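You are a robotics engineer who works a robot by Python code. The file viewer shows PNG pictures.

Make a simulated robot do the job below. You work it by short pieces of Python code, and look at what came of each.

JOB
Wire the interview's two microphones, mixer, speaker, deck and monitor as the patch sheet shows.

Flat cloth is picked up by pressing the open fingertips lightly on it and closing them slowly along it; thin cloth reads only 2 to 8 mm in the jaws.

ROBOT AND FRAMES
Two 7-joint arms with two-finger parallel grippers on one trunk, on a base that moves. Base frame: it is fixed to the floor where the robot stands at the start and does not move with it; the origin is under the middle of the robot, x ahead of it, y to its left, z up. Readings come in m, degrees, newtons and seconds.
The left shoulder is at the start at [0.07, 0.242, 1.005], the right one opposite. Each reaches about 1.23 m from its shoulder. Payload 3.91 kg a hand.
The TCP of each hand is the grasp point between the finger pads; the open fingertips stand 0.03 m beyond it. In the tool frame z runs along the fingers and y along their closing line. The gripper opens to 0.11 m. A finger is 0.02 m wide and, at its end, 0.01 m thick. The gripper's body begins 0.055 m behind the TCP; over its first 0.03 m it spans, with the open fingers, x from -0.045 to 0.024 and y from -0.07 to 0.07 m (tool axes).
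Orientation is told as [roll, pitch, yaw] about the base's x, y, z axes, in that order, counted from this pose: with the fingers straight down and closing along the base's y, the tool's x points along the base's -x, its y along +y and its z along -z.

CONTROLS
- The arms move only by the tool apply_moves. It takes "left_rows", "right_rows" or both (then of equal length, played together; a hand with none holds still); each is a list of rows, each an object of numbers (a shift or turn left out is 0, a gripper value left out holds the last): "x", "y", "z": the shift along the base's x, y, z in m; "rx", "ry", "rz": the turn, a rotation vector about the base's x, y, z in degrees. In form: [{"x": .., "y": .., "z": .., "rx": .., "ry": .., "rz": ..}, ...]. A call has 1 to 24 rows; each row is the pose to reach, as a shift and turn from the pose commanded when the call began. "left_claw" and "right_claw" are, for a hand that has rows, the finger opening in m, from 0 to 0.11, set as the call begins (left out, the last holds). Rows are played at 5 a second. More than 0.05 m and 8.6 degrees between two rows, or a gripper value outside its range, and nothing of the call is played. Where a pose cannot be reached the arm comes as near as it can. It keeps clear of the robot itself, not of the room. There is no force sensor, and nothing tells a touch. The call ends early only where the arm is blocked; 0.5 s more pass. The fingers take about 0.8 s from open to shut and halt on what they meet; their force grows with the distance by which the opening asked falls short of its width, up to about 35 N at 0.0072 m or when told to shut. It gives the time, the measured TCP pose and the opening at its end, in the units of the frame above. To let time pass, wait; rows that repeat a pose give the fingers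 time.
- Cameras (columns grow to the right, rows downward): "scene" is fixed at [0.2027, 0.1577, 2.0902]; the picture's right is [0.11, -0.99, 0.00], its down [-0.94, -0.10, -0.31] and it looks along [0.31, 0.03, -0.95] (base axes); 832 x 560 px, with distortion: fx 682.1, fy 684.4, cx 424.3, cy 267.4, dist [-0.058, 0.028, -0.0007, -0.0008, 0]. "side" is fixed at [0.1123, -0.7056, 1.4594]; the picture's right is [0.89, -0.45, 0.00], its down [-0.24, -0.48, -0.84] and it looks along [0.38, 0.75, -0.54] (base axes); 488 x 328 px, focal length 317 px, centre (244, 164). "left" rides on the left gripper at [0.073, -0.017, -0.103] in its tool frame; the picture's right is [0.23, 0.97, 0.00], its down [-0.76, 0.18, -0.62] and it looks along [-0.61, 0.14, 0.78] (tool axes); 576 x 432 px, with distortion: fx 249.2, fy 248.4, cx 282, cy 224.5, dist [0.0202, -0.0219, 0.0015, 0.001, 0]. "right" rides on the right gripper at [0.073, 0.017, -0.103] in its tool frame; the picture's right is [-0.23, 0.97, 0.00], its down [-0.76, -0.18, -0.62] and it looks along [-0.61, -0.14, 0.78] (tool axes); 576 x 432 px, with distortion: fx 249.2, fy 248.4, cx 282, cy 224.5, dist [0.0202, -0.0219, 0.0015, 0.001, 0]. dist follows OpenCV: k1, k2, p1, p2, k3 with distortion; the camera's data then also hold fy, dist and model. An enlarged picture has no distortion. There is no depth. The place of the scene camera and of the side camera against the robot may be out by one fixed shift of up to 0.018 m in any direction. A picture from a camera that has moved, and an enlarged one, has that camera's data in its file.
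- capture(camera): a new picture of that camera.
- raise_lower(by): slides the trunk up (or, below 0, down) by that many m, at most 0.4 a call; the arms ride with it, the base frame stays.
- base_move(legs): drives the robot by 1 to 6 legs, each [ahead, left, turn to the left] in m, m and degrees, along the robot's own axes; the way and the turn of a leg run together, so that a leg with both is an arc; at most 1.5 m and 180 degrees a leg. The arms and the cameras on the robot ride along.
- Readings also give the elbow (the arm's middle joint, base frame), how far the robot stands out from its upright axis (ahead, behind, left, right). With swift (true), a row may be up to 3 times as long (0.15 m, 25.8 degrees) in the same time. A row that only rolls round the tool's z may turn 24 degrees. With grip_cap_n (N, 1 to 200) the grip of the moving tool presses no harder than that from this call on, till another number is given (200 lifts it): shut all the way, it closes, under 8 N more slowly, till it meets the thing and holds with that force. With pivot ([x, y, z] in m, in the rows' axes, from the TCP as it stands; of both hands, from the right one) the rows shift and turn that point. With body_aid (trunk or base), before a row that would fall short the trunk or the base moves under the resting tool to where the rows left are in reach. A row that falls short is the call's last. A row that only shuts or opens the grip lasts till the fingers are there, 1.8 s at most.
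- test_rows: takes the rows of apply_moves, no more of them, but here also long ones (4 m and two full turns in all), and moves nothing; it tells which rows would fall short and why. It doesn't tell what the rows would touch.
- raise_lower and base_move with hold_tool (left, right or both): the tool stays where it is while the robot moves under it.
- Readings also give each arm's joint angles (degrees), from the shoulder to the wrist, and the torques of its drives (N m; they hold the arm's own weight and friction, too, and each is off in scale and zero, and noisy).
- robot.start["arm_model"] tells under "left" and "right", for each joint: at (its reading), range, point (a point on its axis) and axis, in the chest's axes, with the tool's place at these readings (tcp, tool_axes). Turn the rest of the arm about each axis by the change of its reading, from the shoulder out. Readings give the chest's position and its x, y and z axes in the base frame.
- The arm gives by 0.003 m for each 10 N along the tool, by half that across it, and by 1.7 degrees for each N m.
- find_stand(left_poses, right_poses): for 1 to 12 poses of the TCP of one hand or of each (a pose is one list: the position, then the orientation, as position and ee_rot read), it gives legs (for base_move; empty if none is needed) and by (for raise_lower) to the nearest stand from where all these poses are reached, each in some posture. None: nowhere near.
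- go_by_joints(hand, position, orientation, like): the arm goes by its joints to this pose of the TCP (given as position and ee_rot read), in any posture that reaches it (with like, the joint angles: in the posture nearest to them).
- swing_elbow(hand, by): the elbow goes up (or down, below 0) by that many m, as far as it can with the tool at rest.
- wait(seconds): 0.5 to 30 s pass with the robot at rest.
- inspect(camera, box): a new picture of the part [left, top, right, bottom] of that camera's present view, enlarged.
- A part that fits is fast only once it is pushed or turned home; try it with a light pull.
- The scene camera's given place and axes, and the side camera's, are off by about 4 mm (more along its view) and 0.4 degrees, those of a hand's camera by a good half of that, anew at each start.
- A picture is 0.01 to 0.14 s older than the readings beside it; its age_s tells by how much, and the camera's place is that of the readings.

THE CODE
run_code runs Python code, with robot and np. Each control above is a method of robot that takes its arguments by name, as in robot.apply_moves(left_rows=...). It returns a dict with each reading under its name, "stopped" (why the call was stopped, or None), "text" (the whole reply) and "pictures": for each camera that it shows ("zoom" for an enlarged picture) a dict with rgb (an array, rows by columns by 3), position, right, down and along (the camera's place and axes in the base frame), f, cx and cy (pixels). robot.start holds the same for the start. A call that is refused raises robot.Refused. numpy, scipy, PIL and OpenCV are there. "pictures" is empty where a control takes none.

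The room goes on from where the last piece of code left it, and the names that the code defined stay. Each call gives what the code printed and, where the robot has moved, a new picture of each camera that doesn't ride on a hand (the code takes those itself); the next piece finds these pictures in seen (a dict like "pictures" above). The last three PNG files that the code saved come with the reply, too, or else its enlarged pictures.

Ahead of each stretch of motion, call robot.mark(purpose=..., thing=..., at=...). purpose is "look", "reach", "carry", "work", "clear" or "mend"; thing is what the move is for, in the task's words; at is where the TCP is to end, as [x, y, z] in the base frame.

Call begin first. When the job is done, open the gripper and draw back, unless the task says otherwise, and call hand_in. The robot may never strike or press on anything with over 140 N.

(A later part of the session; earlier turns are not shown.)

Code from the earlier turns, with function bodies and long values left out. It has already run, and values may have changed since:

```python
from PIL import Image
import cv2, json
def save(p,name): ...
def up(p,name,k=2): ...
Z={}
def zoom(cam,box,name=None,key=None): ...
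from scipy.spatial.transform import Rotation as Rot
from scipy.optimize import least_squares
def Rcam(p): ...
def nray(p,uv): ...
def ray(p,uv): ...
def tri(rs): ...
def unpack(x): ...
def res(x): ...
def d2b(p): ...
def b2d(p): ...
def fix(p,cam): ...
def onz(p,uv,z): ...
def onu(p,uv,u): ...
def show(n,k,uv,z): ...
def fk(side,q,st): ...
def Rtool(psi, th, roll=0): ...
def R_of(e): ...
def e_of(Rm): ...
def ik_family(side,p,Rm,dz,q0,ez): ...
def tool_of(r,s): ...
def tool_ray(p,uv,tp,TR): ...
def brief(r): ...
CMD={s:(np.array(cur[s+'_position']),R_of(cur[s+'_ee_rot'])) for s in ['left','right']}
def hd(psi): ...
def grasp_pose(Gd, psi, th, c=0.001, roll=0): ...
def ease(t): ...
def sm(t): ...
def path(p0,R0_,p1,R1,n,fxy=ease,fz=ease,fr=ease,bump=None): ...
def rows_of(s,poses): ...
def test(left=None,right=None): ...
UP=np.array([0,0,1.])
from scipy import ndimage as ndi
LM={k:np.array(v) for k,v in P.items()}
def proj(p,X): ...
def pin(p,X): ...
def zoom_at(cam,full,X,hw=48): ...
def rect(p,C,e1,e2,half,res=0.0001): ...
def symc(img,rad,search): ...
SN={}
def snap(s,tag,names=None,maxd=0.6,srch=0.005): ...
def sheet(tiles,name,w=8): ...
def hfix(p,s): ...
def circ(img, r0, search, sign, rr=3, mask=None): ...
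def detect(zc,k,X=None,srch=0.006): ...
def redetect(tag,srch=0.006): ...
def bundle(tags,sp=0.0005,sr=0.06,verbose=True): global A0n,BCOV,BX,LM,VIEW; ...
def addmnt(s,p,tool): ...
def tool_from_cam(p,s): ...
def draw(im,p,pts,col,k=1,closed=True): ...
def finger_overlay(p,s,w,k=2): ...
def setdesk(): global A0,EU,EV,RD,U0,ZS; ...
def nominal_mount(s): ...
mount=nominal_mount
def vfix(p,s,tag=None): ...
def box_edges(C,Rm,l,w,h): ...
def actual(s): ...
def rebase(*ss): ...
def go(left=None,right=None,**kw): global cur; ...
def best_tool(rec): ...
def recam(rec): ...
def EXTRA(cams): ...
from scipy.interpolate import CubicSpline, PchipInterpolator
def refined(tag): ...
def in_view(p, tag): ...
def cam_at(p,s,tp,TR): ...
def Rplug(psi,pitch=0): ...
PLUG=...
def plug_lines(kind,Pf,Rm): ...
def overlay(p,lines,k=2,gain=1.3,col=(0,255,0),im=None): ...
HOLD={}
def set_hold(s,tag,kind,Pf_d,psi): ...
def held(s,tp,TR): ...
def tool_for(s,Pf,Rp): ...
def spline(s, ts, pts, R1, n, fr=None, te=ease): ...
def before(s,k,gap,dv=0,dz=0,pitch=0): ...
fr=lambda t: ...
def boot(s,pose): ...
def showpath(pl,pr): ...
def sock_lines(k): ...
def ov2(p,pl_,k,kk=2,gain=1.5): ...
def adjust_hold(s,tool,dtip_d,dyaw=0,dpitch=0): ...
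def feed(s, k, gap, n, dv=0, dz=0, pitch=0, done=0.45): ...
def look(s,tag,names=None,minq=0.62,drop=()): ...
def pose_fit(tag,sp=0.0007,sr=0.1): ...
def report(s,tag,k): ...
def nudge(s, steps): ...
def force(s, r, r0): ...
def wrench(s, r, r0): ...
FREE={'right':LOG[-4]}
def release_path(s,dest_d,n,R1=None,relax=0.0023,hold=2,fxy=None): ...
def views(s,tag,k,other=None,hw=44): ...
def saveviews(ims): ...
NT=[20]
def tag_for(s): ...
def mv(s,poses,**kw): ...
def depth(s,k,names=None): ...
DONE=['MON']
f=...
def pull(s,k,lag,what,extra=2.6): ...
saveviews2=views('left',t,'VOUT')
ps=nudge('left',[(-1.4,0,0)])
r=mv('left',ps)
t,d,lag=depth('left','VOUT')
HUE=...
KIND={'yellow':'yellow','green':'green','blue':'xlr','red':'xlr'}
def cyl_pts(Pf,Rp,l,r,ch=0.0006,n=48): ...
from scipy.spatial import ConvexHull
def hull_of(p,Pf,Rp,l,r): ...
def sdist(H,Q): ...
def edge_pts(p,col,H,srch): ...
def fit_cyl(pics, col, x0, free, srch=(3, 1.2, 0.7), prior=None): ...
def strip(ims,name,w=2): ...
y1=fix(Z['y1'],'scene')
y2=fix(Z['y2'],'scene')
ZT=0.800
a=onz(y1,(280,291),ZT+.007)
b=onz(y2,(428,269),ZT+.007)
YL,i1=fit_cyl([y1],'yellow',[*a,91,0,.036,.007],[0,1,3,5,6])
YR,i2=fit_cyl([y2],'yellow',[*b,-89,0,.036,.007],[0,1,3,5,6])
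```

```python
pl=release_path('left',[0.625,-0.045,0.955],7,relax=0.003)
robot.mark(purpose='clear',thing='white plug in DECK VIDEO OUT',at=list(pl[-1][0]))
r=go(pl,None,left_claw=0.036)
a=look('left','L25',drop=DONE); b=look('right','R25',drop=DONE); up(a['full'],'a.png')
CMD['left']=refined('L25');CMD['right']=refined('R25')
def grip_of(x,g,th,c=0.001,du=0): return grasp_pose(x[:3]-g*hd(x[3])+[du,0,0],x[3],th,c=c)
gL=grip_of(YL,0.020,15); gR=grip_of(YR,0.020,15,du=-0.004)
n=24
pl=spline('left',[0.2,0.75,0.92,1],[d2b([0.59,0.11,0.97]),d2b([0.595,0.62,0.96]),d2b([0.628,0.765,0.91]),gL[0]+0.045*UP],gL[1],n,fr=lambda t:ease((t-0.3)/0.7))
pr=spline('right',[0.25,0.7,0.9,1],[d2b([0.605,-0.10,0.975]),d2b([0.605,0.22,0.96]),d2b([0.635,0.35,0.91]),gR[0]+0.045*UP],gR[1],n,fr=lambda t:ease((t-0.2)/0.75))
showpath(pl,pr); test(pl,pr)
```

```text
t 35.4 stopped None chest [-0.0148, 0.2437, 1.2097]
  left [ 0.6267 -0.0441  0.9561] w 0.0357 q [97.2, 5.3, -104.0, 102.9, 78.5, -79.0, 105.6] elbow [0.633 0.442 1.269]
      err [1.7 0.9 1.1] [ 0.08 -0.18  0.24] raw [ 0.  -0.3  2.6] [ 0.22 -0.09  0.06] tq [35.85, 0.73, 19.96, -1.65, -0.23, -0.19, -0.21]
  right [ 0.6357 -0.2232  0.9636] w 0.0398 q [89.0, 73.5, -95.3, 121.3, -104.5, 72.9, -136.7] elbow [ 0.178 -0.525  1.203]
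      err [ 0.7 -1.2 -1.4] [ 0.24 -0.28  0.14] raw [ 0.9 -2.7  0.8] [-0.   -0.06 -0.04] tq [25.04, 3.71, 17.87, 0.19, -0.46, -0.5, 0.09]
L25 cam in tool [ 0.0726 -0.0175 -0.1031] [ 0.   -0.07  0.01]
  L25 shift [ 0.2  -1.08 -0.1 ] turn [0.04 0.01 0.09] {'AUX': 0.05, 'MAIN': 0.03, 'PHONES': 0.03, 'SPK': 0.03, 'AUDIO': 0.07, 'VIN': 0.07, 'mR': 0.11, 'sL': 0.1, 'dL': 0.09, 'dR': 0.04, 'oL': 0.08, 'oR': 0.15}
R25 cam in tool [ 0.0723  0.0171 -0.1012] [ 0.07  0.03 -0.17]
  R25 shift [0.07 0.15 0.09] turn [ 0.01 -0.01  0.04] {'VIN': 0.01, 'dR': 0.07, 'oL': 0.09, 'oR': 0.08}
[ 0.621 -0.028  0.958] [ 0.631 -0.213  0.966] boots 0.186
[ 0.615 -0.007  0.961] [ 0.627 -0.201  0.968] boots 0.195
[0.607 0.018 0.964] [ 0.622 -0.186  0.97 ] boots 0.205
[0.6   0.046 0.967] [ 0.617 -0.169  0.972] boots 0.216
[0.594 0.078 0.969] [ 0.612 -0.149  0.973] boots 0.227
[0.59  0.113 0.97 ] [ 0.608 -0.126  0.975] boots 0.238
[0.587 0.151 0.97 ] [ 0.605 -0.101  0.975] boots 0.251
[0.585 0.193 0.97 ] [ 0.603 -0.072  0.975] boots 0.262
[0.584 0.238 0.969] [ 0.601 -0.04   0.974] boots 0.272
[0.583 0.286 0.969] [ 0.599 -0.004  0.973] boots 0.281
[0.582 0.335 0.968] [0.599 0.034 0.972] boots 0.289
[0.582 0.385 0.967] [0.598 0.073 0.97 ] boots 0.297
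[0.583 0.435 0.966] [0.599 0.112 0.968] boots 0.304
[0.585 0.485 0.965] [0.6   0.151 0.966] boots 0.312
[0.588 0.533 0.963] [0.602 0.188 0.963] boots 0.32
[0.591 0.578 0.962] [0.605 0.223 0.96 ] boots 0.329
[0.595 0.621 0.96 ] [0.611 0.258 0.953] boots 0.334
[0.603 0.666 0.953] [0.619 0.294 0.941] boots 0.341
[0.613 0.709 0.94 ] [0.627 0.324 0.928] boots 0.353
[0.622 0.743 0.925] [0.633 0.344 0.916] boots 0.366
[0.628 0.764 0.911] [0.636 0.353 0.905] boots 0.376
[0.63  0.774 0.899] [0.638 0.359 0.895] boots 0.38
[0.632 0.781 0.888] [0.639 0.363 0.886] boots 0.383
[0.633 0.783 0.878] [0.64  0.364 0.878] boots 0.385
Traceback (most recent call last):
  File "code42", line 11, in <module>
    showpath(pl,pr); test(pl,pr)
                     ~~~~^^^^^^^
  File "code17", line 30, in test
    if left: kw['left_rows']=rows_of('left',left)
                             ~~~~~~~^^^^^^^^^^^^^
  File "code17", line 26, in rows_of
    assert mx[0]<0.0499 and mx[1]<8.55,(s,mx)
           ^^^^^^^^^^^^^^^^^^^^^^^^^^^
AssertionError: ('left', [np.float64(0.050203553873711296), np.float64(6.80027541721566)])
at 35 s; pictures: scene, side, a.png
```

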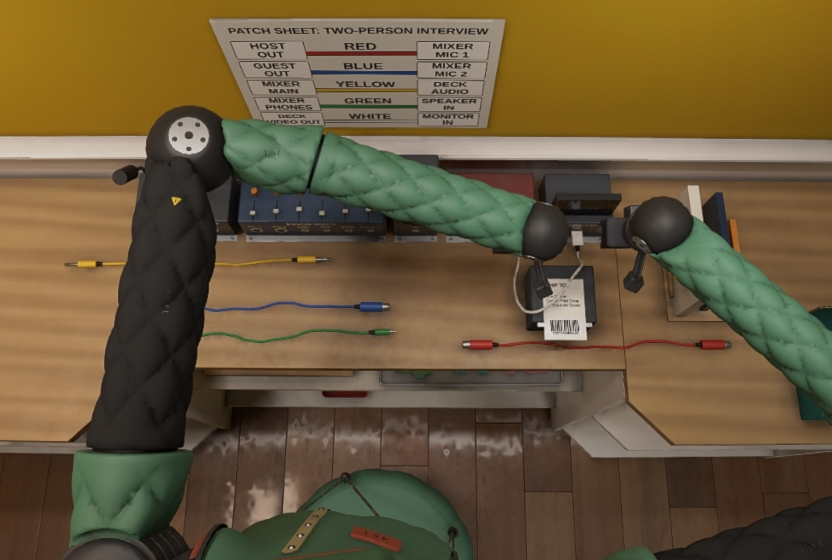

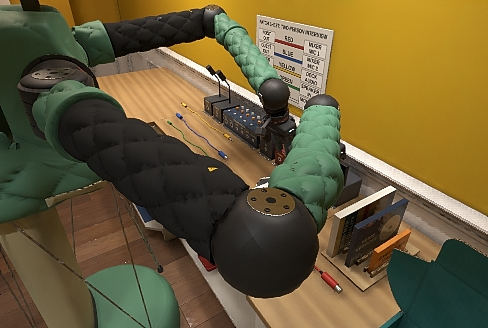

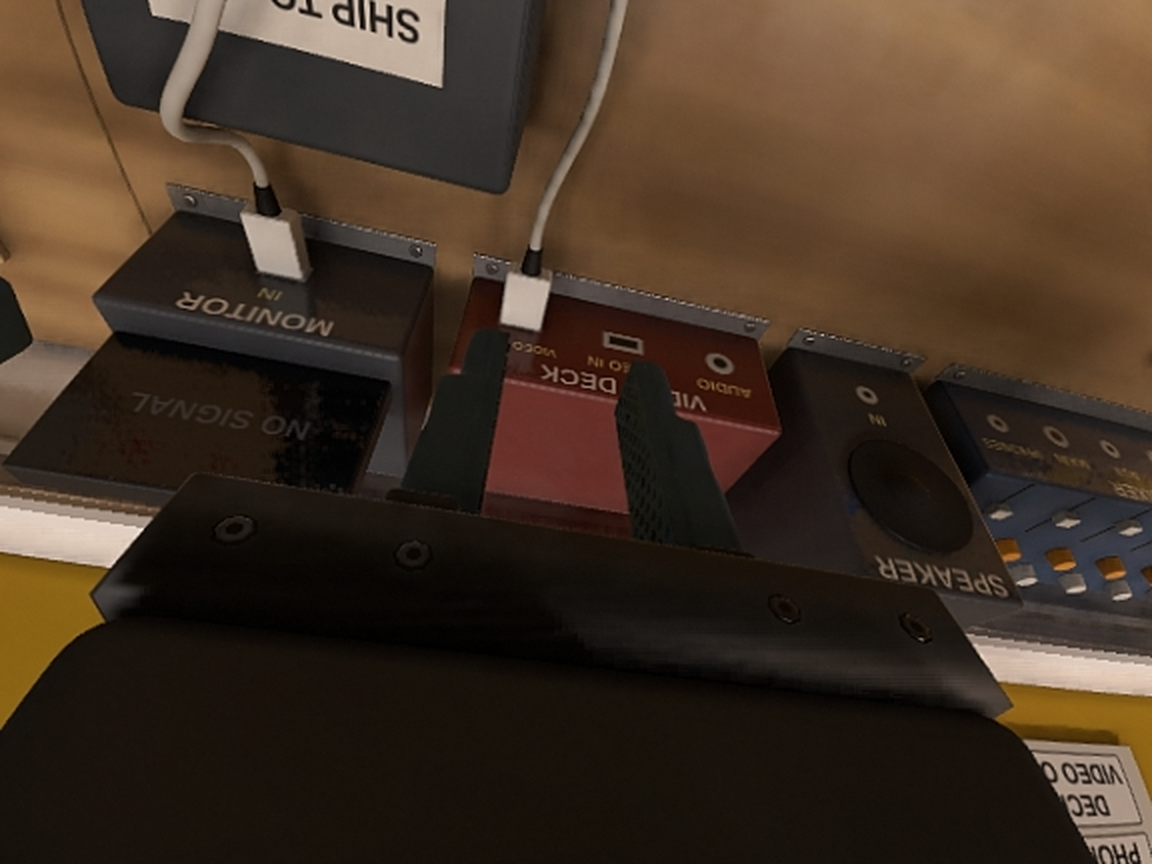

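```python
def arc(s,pts,R1,n,fr=None,te=ease):
    p0,R0_=CMD[s]; W=np.array([p0]+list(pts)); d=np.concatenate([[0],np.cumsum(np.linalg.norm(np.diff(W,axis=0),axis=1))])
    D=PchipInterpolator(d/d[-1],W)(np.linspace(0,1,600)); L=np.concatenate([[0],np.cumsum(np.linalg.norm(np.diff(D,axis=0),axis=1))])
    rv=Rot.from_matrix(R1@R0_.T).as_rotvec(); fr=fr or ease
    return [(np.array([np.interp(te(i/n)*L[-1],L,D[:,j]) for j in range(3)]),Rot.from_rotvec(rv*fr(i/n)).as_matrix()@R0_) for i in range(1,n+1)]
pl=arc('left',[d2b([0.595,0.11,0.965]),d2b([0.598,0.62,0.96]),d2b([0.628,0.755,0.915]),gL[0]+0.045*UP],gL[1],n,fr=lambda t:ease((t-0.3)/0.7))
pr=arc('right',[d2b([0.61,-0.10,0.97]),d2b([0.608,0.22,0.96]),d2b([0.633,0.335,0.92]),gR[0]+0.045*UP],gR[1],n,fr=lambda t:ease((t-0.2)/0.75))
t=test(pl,pr)
if 'every row is in reach' in t['text']:
    robot.mark(purpose='reach',thing='yellow lead plugs',at=list(gL[0]))
    r=go(pl,pr,left_claw=0.034,right_claw=0.036)
    a=look('left','L26',drop=DONE); b=look('right','R26',drop=DONE)
    Image.fromarray(np.hstack([a['full']['rgb'],b['full']['rgb']])).save('a.png')
    def plugpic(tag,x,hw=48):
        s=SN[tag]['side']; z=zoom_at(s,in_view(SN[tag]['full'],tag),d2b(x[:3]-0.5*x[5]*hd(x[3])),hw); SN[tag]['plugzoom']=z; return in_view(z,tag)
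    YL2,i1=fit_cyl([y1,plugpic('L26',YL)],'yellow',YL,[0,1,2,3,5,6]); YR2,i2=fit_cyl([y2,plugpic('R26',YR)],'yellow',YR,[0,1,2,3,5,6])
    strip(i1+i2,'b.png')
```

```text
every row is in reach
t 41.4 stopped None chest [-0.0152, 0.2547, 1.214]
  left [0.6318 0.7837 0.8781] w 0.0338 q [99.0, 84.8, -116.7, 117.9, 70.5, -84.2, 133.4] elbow [0.233 1.01  1.212]
      err [-1.2  0.5  0.5] [ 0.2   0.33 -0.31] raw [-1.2 -0.4  2.8] [ 0.26  0.55 -0.13] tq [15.6, -9.29, 18.42, 1.98, -0.27, -0.19, -0.27]
  right [0.6392 0.3653 0.8772] w 0.0356 q [82.6, 7.0, -98.1, 99.9, -100.0, 97.2, -3.6] elbow [ 0.575 -0.085  1.142]
      err [-0.8  1.5 -0.3] [-0.09  0.22  0.14] raw [-0.4 -1.1  1.4] [-0.18  0.18  0.07] tq [42.08, 0.58, 18.26, 1.45, -0.23, -0.18, -0.01]
L26 cam in tool [ 0.0711 -0.0168 -0.1035] [ 0.05 -0.14 -0.01]
  L26 shift [0. 0. 0.] turn [0. 0. 0.] {}
R26 cam in tool [ 0.0739  0.0171 -0.1024] [ 0.04 -0.09 -0.18]
  R26 shift [-0.53 -0.36  0.97] turn [-0.06  0.   -0.02] {'MIC2': 0.02, 'LINE': 0.04}
fit yellow [0.6323 0.8099 0.807 ] [91.4  0. ] [37.47  6.81] med mm 0.05 286
fit yellow [0.6447 0.337  0.807 ] [-88.52   0.  ] [36.47  6.77] med mm 0.047 292
at 41 s; pictures: scene, side, a.png, b.png
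```

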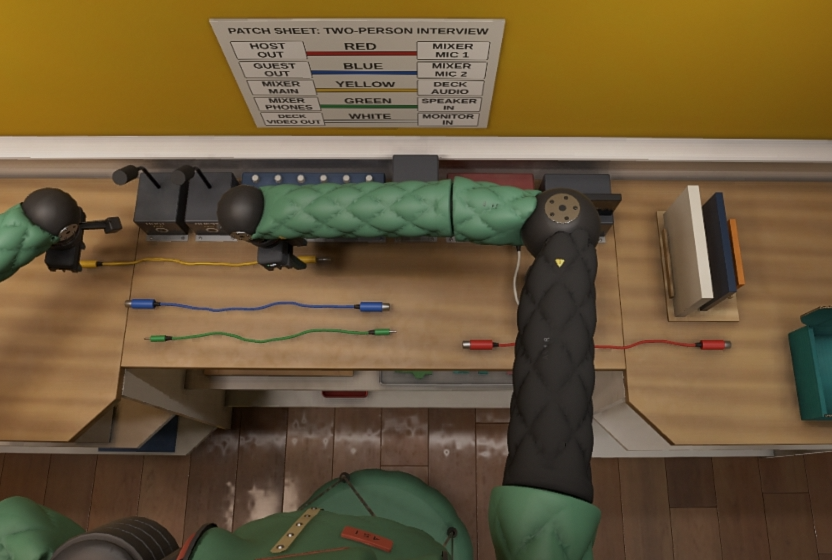

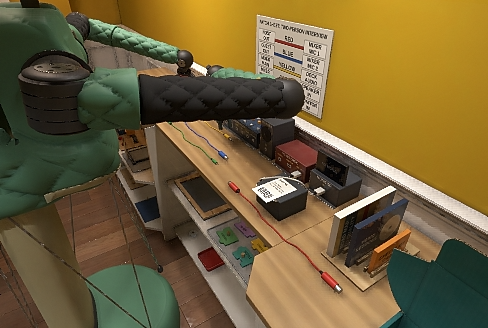

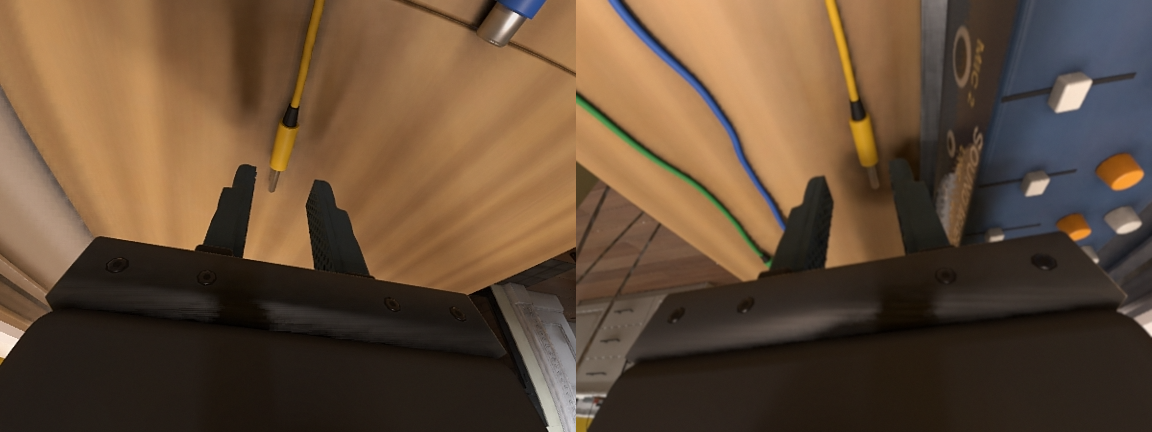

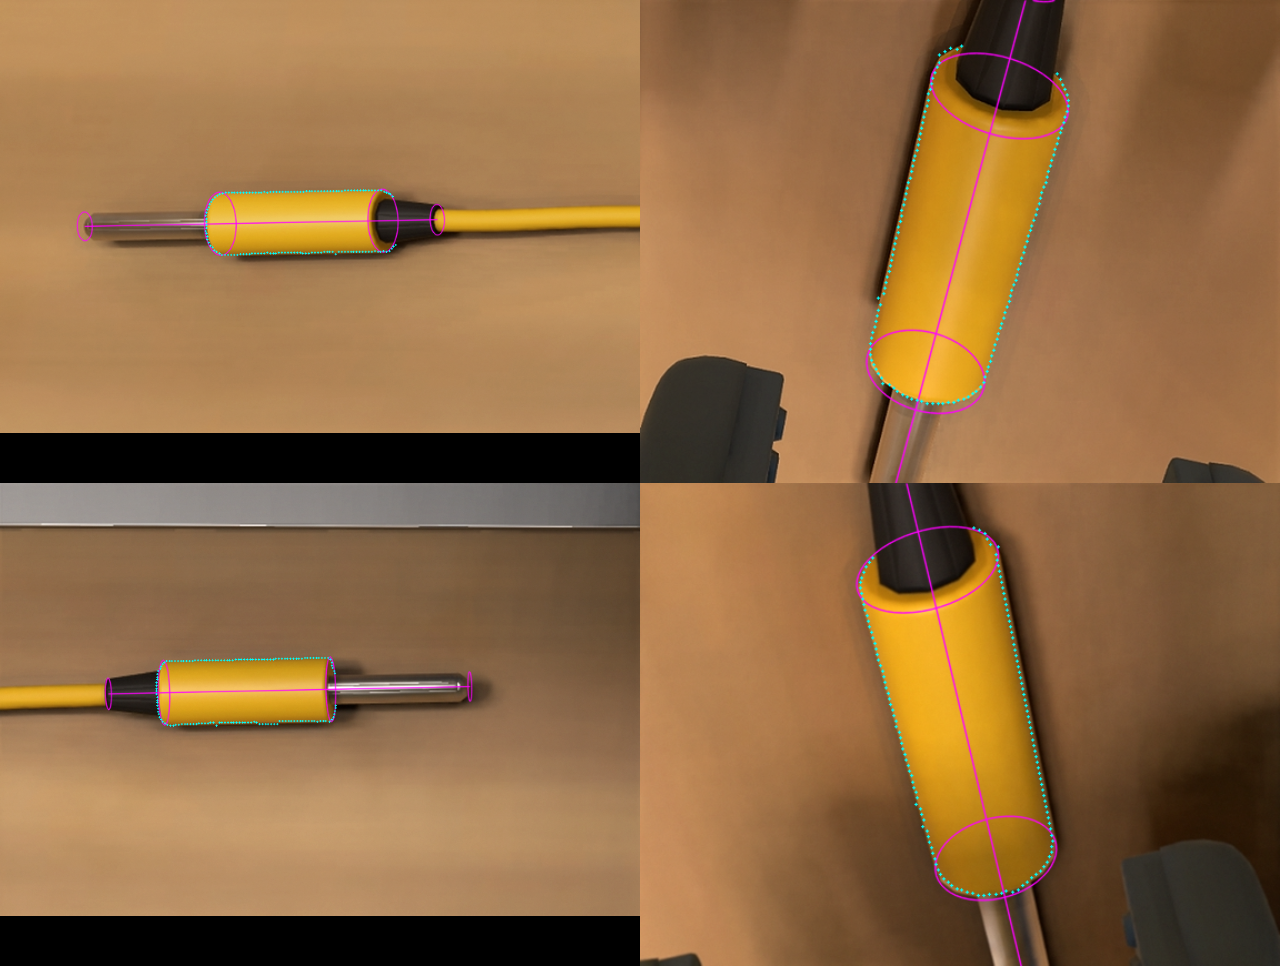

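```python
CMD['left']=refined('L26');CMD['right']=refined('R26')
PLUG['yellow'].update(l=0.0365,r=0.0068)
gL=grip_of(YL-[0,0.0007,0,0,0,0,0],0.020,15,c=0.001); gR=grip_of(YR,0.020,15,c=0.001,du=-0.003)
pl=path(*CMD['left'],*gL,4,fxy=lambda t:sm(t/0.5),fz=sm); pr=path(*CMD['right'],*gR,4,fxy=lambda t:sm(t/0.5),fz=sm)
robot.mark(purpose='reach',thing='yellow lead plugs',at=list(gL[0]))
r=go(pl,pr)
a=look('left','L27',drop=DONE); b=look('right','R27',drop=DONE)
def hand_fit(tag,col,x0,free,hw=48):
    x,im=fit_cyl([plugpic(tag,x0,hw)],col,x0,free); return x,im
YL[5:]=YR[5:]=(.0365,.0068)
xl,i1=hand_fit('L27','yellow',YL,[0,1,2,3]); xr,i2=hand_fit('R27','yellow',YR,[0,1,2,3])
def lowcorner(tag):
    tp,TR=refined(tag); return b2d(tp+TR@np.array([0.01,0,0.03]))
print('finger corners',lowcorner('L27'),lowcorner('R27'))
strip(i1+i2,'a.png'); Image.fromarray(np.hstack([a['full']['rgb'],b['full']['rgb']])).save('b.png')
```

```text
t 42.8 stopped None chest [-0.0154, 0.2547, 1.214]
  left [0.6314 0.7822 0.8325] w 0.034 q [94.9, 83.3, -117.7, 116.3, 68.0, -79.4, 135.3] elbow [0.248 1.004 1.206]
      err [-1.5 -0.3 -0.1] [ 0.11 -0.12 -0.17] raw [-2.6 -1.7  2.1] [ 0.31  0.41 -0.26] tq [16.48, -6.73, 17.83, 1.63, -0.25, -0.22, -0.21]
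  right [0.6422 0.3639 0.8327] w 0.0356 q [80.2, 6.7, -100.4, 98.2, -103.2, 94.5, -4.1] elbow [ 0.571 -0.079  1.116]
      err [1.2 0.2 0.2] [ 0.32 -0.12 -0.  ] raw [ 0.1 -1.6  2.9] [ 0.13  0.06 -0.03] tq [41.65, -0.53, 18.09, 1.72, -0.22, -0.28, 0.02]
L27 cam in tool [ 0.0733 -0.0159 -0.1035] [-0.03 -0.14 -0.17]
  L27 shift [0. 0. 0.] turn [0. 0. 0.] {}
R27 cam in tool [ 0.0742  0.0194 -0.1044] [0.15 0.02 0.05]
  R27 shift [-0.36 -0.04 -0.13] turn [ 0.    0.01 -0.01] {'LINE': 0.01}
fit yellow [0.633  0.8093 0.8072] [91.39  0.  ] [36.5  6.8] med mm 0.049 141
fit yellow [0.6456 0.3439 0.8122] [-88.64   0.  ] [36.5  6.8] med mm 0.058 123
finger corners [0.6322 0.7805 0.8006] [0.6408 0.3652 0.8005]
at 43 s; pictures: scene, side, a.png, b.png
```

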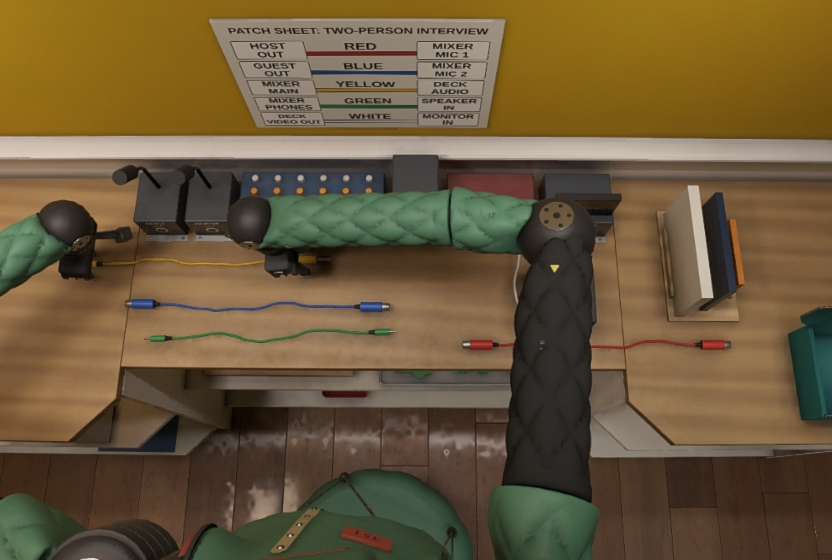

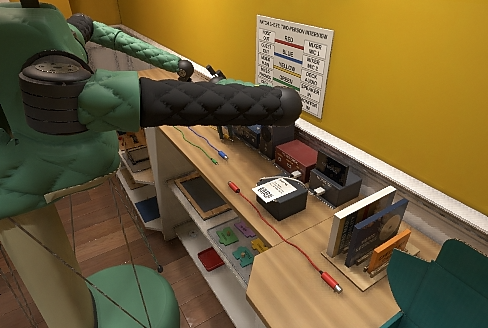

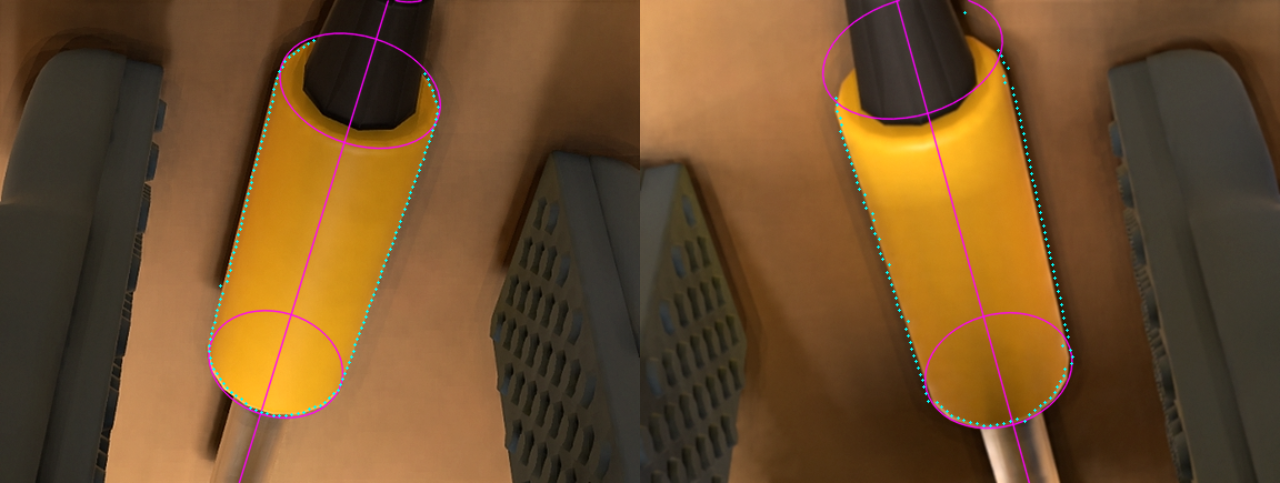

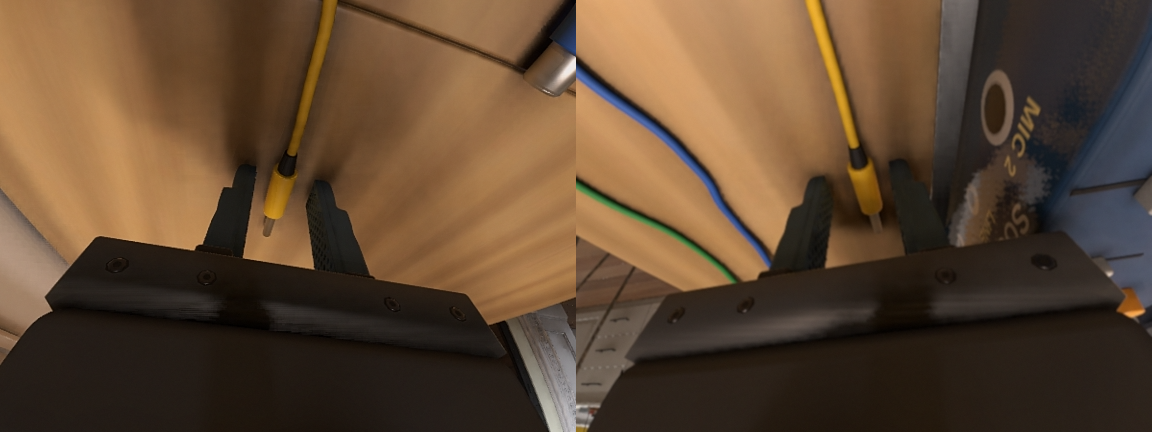

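```python
robot.mark(purpose='reach',thing='yellow lead plugs',at=list(gL[0]))
HUE={'yellow':lambda im:im[...,1]-1.6*im[...,2],'blue':lambda im:im[...,2]-0.5*im[...,0],'green':lambda im:im[...,1]-0.78*im[...,0],'red':lambda im:im[...,0]-1.4*im[...,1]}
pre=[in_view(SN[t]['plugzoom'],t) for t in ['L26','L27','R26','R27']]
YL,i1=fit_cyl([y1],'yellow',YL,[0,1,3,5,6]); YR,i2=fit_cyl([y2],'yellow',YR,[0,1,3,5,6])
for p,x in zip(pre,[YL,YL,YR,YR]): fit_cyl([p],'yellow',x,[0,1,3,5,6],srch=(2,1,0.7))
r=go([CMD['left']],[CMD['right']],left_claw=0.0,right_claw=0.0)
a=look('left','L28',drop=DONE); b=look('right','R28',drop=DONE)
YR0=YR.copy(); YR0[0]-=0.003
pL=plugpic('L28',YL);pR=plugpic('R28',YR0)
def nominal_in_grip(tag,x):
    tp,TR=refined(tag); f=TR.T@(d2b(x[:3])-tp); f[1]=0; y=x.copy(); y[:3]=b2d(tp+TR@f); y[2]=x[2]; ex=b2d(np.cross(TR[:,1],UP)); y[3]=np.degrees(np.arctan2(ex[1],ex[0])); return y
xl=nominal_in_grip('L28',YL);xr=nominal_in_grip('R28',YR); print(xl,xr)
Image.fromarray(np.hstack([overlay(p,plug_lines('yellow',d2b(x[:3]),Rplug(x[3])),gain=1.3)[:,250:900] for p,x in[(pL,xl),(pR,xr)]])).save('a.png')
```

```text
fit yellow [0.6323 0.8099 0.807 ] [91.48  0.  ] [36.42  6.81] med mm 0.027 143
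fit yellow [0.6447 0.3371 0.807 ] [-88.45   0.  ] [36.14  6.81] med mm 0.037 148
fit yellow [0.6324 0.8089 0.807 ] [91.41  0.  ] [36.52  6.84] med mm 0.026 142
fit yellow [0.633  0.8095 0.807 ] [91.4  0. ] [36.35  6.86] med mm 0.031 140
fit yellow [0.6447 0.337  0.807 ] [-88.56   0.  ] [36.51  6.75] med mm 0.026 142
fit yellow [0.6451 0.3373 0.807 ] [-88.51   0.  ] [36.05  6.76] med mm 0.033 141
t 43.6 stopped None chest [-0.0151, 0.2548, 1.214]
  left [0.6336 0.7834 0.8318] w 0.0124 q [94.9, 83.3, -117.6, 116.1, 68.5, -79.3, 135.2] elbow [0.245 1.004 1.204]
      err [ 0.6  0.9 -0.7] [-0.26 -0.12 -0.03] raw [-0.4 -0.5  1.5] [-0.05  0.4  -0.13] tq [16.04, -6.5, 18.35, 2.73, -0.26, -0.2, -0.16]
  right [0.6422 0.3622 0.8318] w 0.0123 q [80.2, 6.7, -100.4, 98.2, -103.1, 94.5, -4.2] elbow [ 0.573 -0.08   1.116]
      err [ 1.2 -1.6 -0.8] [ 0.22 -0.07  0.04] raw [ 0.  -3.3  2. ] [0.03 0.1  0.01] tq [41.75, 0.45, 18.24, 2.1, -0.27, -0.21, 0.04]
L28 cam in tool [ 0.072  -0.018  -0.1024] [ 0.11 -0.07 -0.  ]
  L28 shift [0. 0. 0.] turn [0. 0. 0.] {}
R28 cam in tool [ 0.0711  0.018  -0.1026] [ 0.08 -0.08 -0.01]
  R28 shift [-0.68 -0.1  -0.17] turn [ 0.    0.02 -0.02] {'LINE': 0.01}
[ 0.6324  0.8099  0.807  91.4483  0.      0.0364  0.0068] [  0.6417   0.337    0.807  -88.3886   0.       0.0361   0.0068]
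at 44 s; pictures: scene, side, a.png
```

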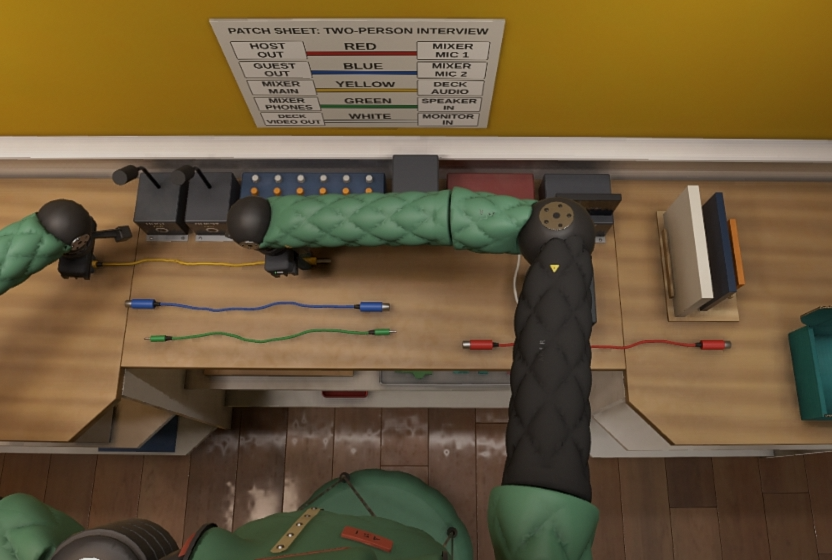

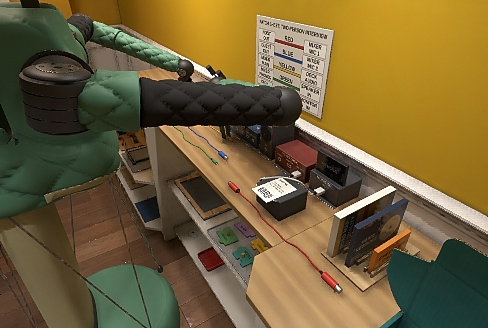

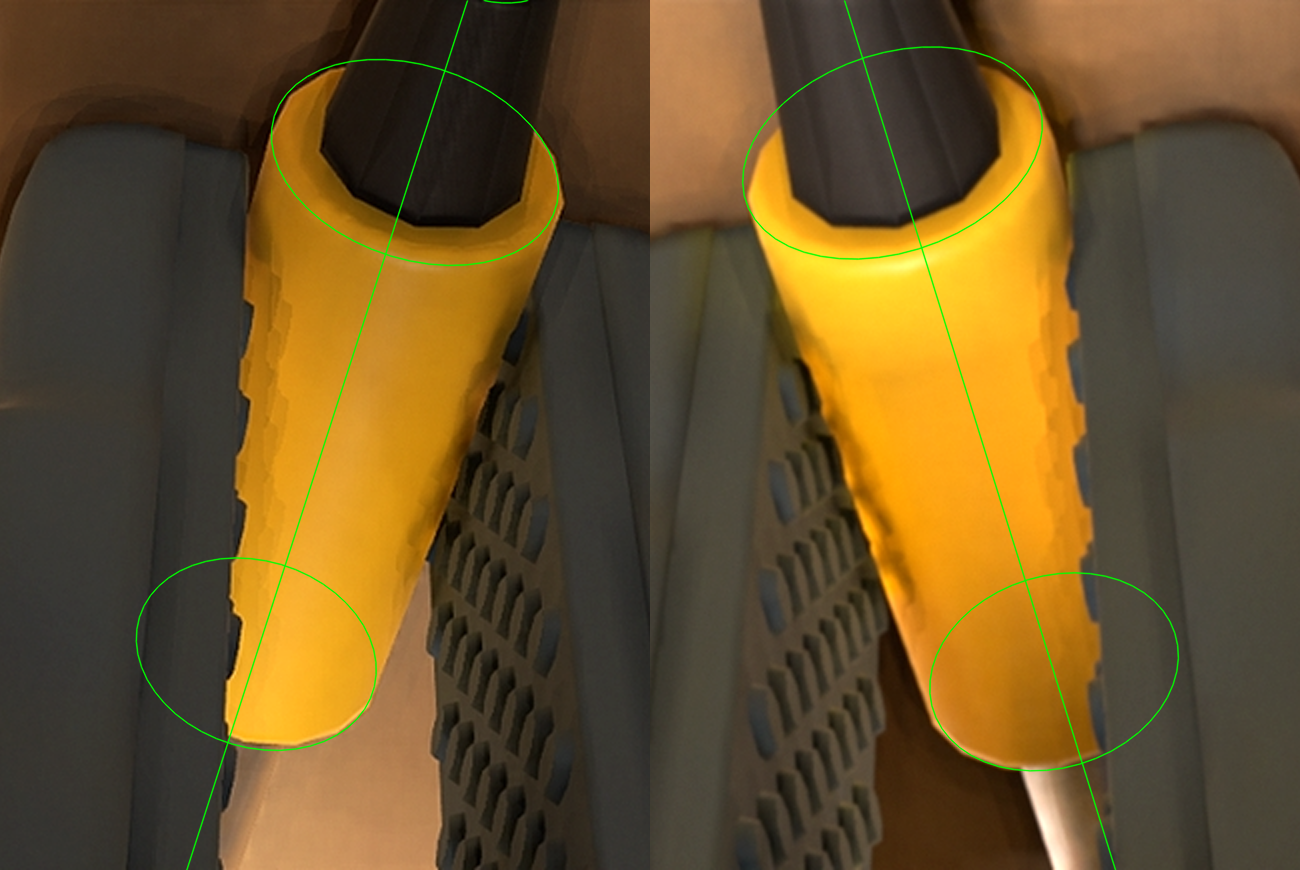

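```python
def avg_view(tags):
    # same resting pose seen twice: average the two estimates and give it to the last tag
    ps=[refined(t) for t in tags]; tp=np.mean([p[0] for p in ps],0); TR=Rot.from_matrix([p[1] for p in ps]).mean().as_matrix()
    t=tags[-1]; s=SN[t]['side']; m,Rm=mount(s); p0,R0_=SN[t]['pose']
    VIEW[t]=np.concatenate([tp+TR@m-(p0+R0_@m),Rot.from_matrix(TR@R0_.T).as_rotvec()])
def grip_fit(s,tags,col,x,name=None):
    avg_view(tags); t=tags[-1]; x0=nominal_in_grip(t,x); p=in_view(SN[t]['plugzoom'],t)
    xf,im=fit_cyl([p],col,x0,[0,1],srch=(1.0,0.6,0.4)); tp,TR=refined(t)
    f=TR.T@(d2b(xf[:3])-tp); Rp=TR.T@Rplug(xf[3]); HOLD[s]=dict(kind=KIND[col],f=f,R=Rp,col=col); CMD[s]=(tp,TR)
    print(s,'hold',f,'lean',round(np.degrees(np.arctan2(Rp[2,0],-Rp[0,0])),2)); return im
YL[5:]=YR[5:]=(.0363,.0068); PLUG['yellow'].update(l=0.0363)
strip(grip_fit('left',['L27','L28'],'yellow',YL)+grip_fit('right',['R27','R28'],'yellow',YR),'a.png')
eR=before('right','AUDIO',0.006); eL=before('left','MAIN',0.02,dv=-0.015,dz=0.06)
print(b2d(eR[0]),b2d(eL[0]))
n=22; fr=lambda t:ease((t-0.08)/0.7)
pr=arc('right',[d2b([0.615,0.345,0.885]),d2b([0.60,0.22,0.935]),d2b([0.615,0.075,0.905]),eR[0]],eR[1],n,fr)
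pl=arc('left',[d2b([0.612,0.735,0.885]),d2b([0.595,0.52,0.945]),d2b([0.608,0.31,0.93]),eL[0]],eL[1],n,fr)
print(np.linalg.norm(boot('left',CMD['left'])-boot('right',CMD['right'])))
showpath(pl,pr); t=test(pl,pr)
```

```text
fit yellow [0.6318 0.8094 0.807 ] [91.33  0.  ] [36.3  6.8] med mm 0.081 96
left hold [-0.0195  0.0002  0.0311] lean 14.89
fit yellow [0.6416 0.3366 0.807 ] [-88.39   0.  ] [36.3  6.8] med mm 0.077 92
right hold [-0.0193 -0.0001  0.0307] lean 14.71
[0.6336 0.0511 0.8565] [0.6193 0.257  0.9168]
0.37631151335767776
[0.628 0.775 0.843] [0.636 0.362 0.841] boots 0.37
[0.622 0.765 0.857] [0.63  0.36  0.852] boots 0.362
[0.616 0.752 0.872] [0.623 0.356 0.865] boots 0.353
[0.612 0.734 0.886] [0.617 0.349 0.879] boots 0.342
[0.61  0.711 0.897] [0.614 0.337 0.893] boots 0.332
[0.607 0.686 0.908] [0.612 0.321 0.904] boots 0.324
[0.605 0.659 0.919] [0.609 0.303 0.914] boots 0.318
[0.603 0.63  0.928] [0.607 0.283 0.922] boots 0.312
[0.6   0.6   0.935] [0.605 0.262 0.929] boots 0.306
[0.598 0.569 0.941] [0.602 0.239 0.934] boots 0.301
[0.596 0.537 0.945] [0.6   0.216 0.935] boots 0.297
[0.594 0.505 0.945] [0.599 0.193 0.934] boots 0.292
[0.594 0.473 0.944] [0.599 0.17  0.931] boots 0.288
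[0.595 0.441 0.943] [0.601 0.148 0.928] boots 0.284
[0.597 0.411 0.94 ] [0.603 0.126 0.924] boots 0.279
[0.599 0.382 0.938] [0.607 0.106 0.918] boots 0.274
[0.602 0.355 0.935] [0.611 0.088 0.912] boots 0.268
[0.605 0.33  0.932] [0.616 0.073 0.903] boots 0.259
[0.608 0.307 0.93 ] [0.621 0.064 0.891] boots 0.247
[0.612 0.287 0.925] [0.626 0.058 0.878] boots 0.235
[0.616 0.271 0.921] [0.63  0.054 0.866] boots 0.224
[0.619 0.257 0.917] [0.634 0.051 0.857] boots 0.215
every row is in reach
at 44 s; pictures: scene, side, a.png
```

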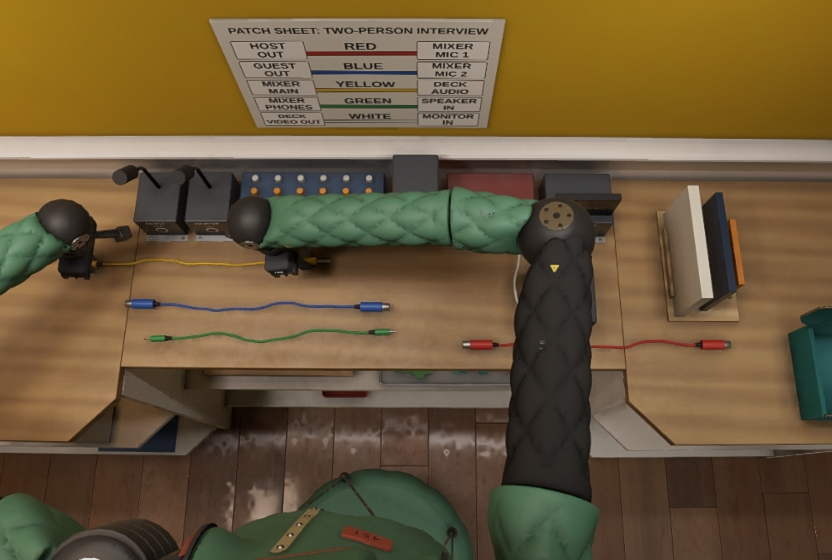

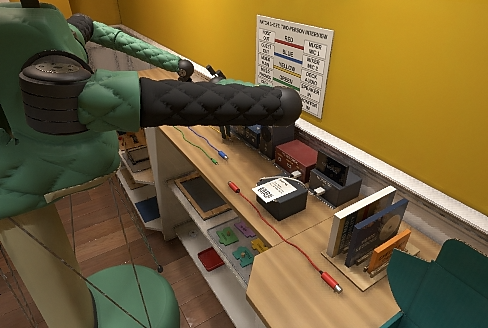

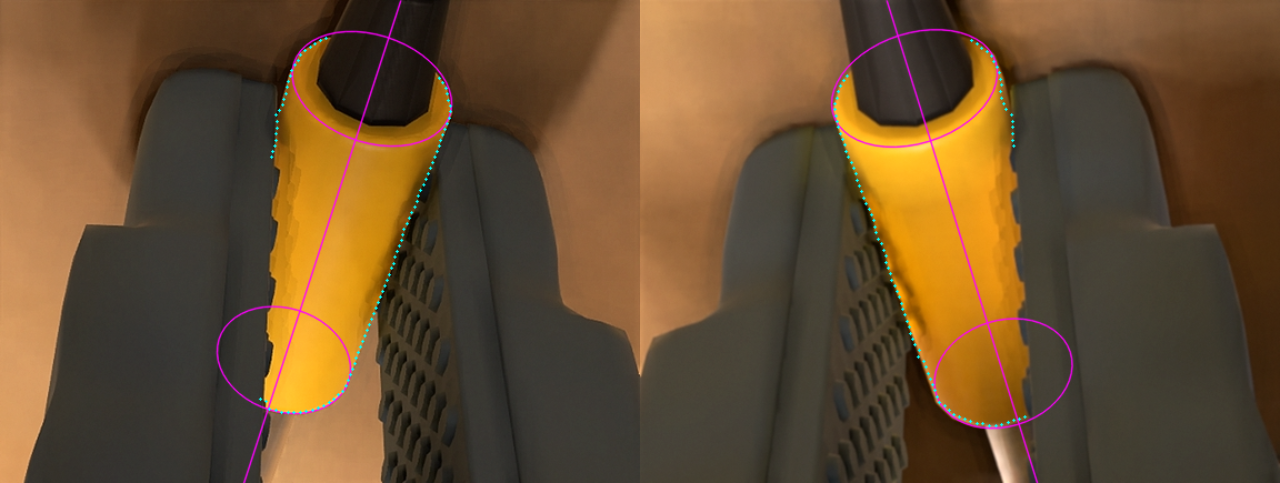

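```python
robot.mark(purpose='carry',thing='yellow lead to DECK AUDIO',at=list(eR[0]))
r=go(pl,pr); FREE['right']=r
a=look('left','L29',drop=DONE); b=look('right','R29',drop=DONE+['AUDIO'])
report('right','R29','AUDIO')
def views(s,tag,k,other=None,hw=44,ahead=0.0):
    pl_=plug_lines(HOLD[s]['kind'],*held(s,*refined(tag))); Pf,Rp=held(s,*refined(tag)); tl=PLUG[HOLD[s]['kind']]['tl']
    ims=[]
    for t in [tag]+([other] if other else []):
        X=Pf+Rp[:,0]*(ahead if t==tag else tl*0.7)
        sd=SN[t]['side']; z=zoom_at(sd,in_view(SN[t]['full'],t),X,hw if t==tag else 36); SN[t]['tipzoom']=z; zc=in_view(z,t)
        g=min(2.5,170/np.percentile(z['rgb'],90)); uv,_=proj(zc,X); x0=int(np.clip(uv[0,0]*2-400,0,1152-800))
        ims.append(np.vstack([overlay(zc,[],2,g)[60:810,x0:x0+800],ov2(zc,pl_,k,2,g)[60:810,x0:x0+800]]))
    return ims
saveviews(views('right','R29','AUDIO','L29',hw=56))
Image.fromarray(np.hstack([a['full']['rgb'],b['full']['rgb']])).save('c.png')
```

```text
t 49.0 stopped None chest [-0.0141, 0.2491, 1.2106]
  left [0.6191 0.2579 0.9183] w 0.0124 q [98.5, 37.2, -112.6, 127.6, 68.7, -73.9, 100.8] elbow [0.574 0.738 1.265]
      err [-0.1  0.9  1.5] [-0.27 -0.    0.22] raw [-1.6 -0.4  3.3] [ 0.13 -0.11  0.02] tq [30.84, -3.77, 17.5, 1.39, -0.29, -0.11, -0.14]
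  right [0.6344 0.0509 0.8557] w 0.0123 q [89.1, 45.1, -109.3, 123.6, -117.7, 70.2, -100.9] elbow [ 0.412 -0.396  1.195]
      err [ 0.7 -0.2 -0.8] [ 0.02 -0.32  0.17] raw [-0.5 -2.5  1.2] [-0.05 -0.22  0.17] tq [35.58, 2.78, 16.03, 1.88, -0.5, -0.42, 0.12]
L29 cam in tool [ 0.0741 -0.0167 -0.1039] [-0.05 -0.12 -0.19]
  L29 shift [ 0.47 -0.41 -0.52] turn [0.08 0.02 0.07] {'GUEST': 0.05, 'MIC1': 0.04, 'MIC2': 0.02, 'LINE': 0.03, 'PHONES': 0.01, 'SPK': 0.05, 'AUDIO': 0.02, 'hR': 0.05, 'gR': 0.1, 'mR': 0.11, 'sL': 0.11, 'dL': 0.17}
R29 cam in tool [ 0.0725  0.0152 -0.1007] [ 0.12  0.06 -0.04]
  R29 shift [0.48 0.07 0.16] turn [ 0.04 -0.   -0.03] {'PHONES': 0.02, 'SPK': 0.04, 'mR': 0.06, 'sL': 0.12, 'dR': 0.05, 'oL': 0.0}
tip - socket mm [-5.12  1.08  0.82] front gap 35.12 roll,pitchdown,yaw [ 0.09 -0.36  0.14] | hand - cmd [0.72 0.9  0.46]
at 49 s; pictures: scene, side, a.png, b.png, c.png
```

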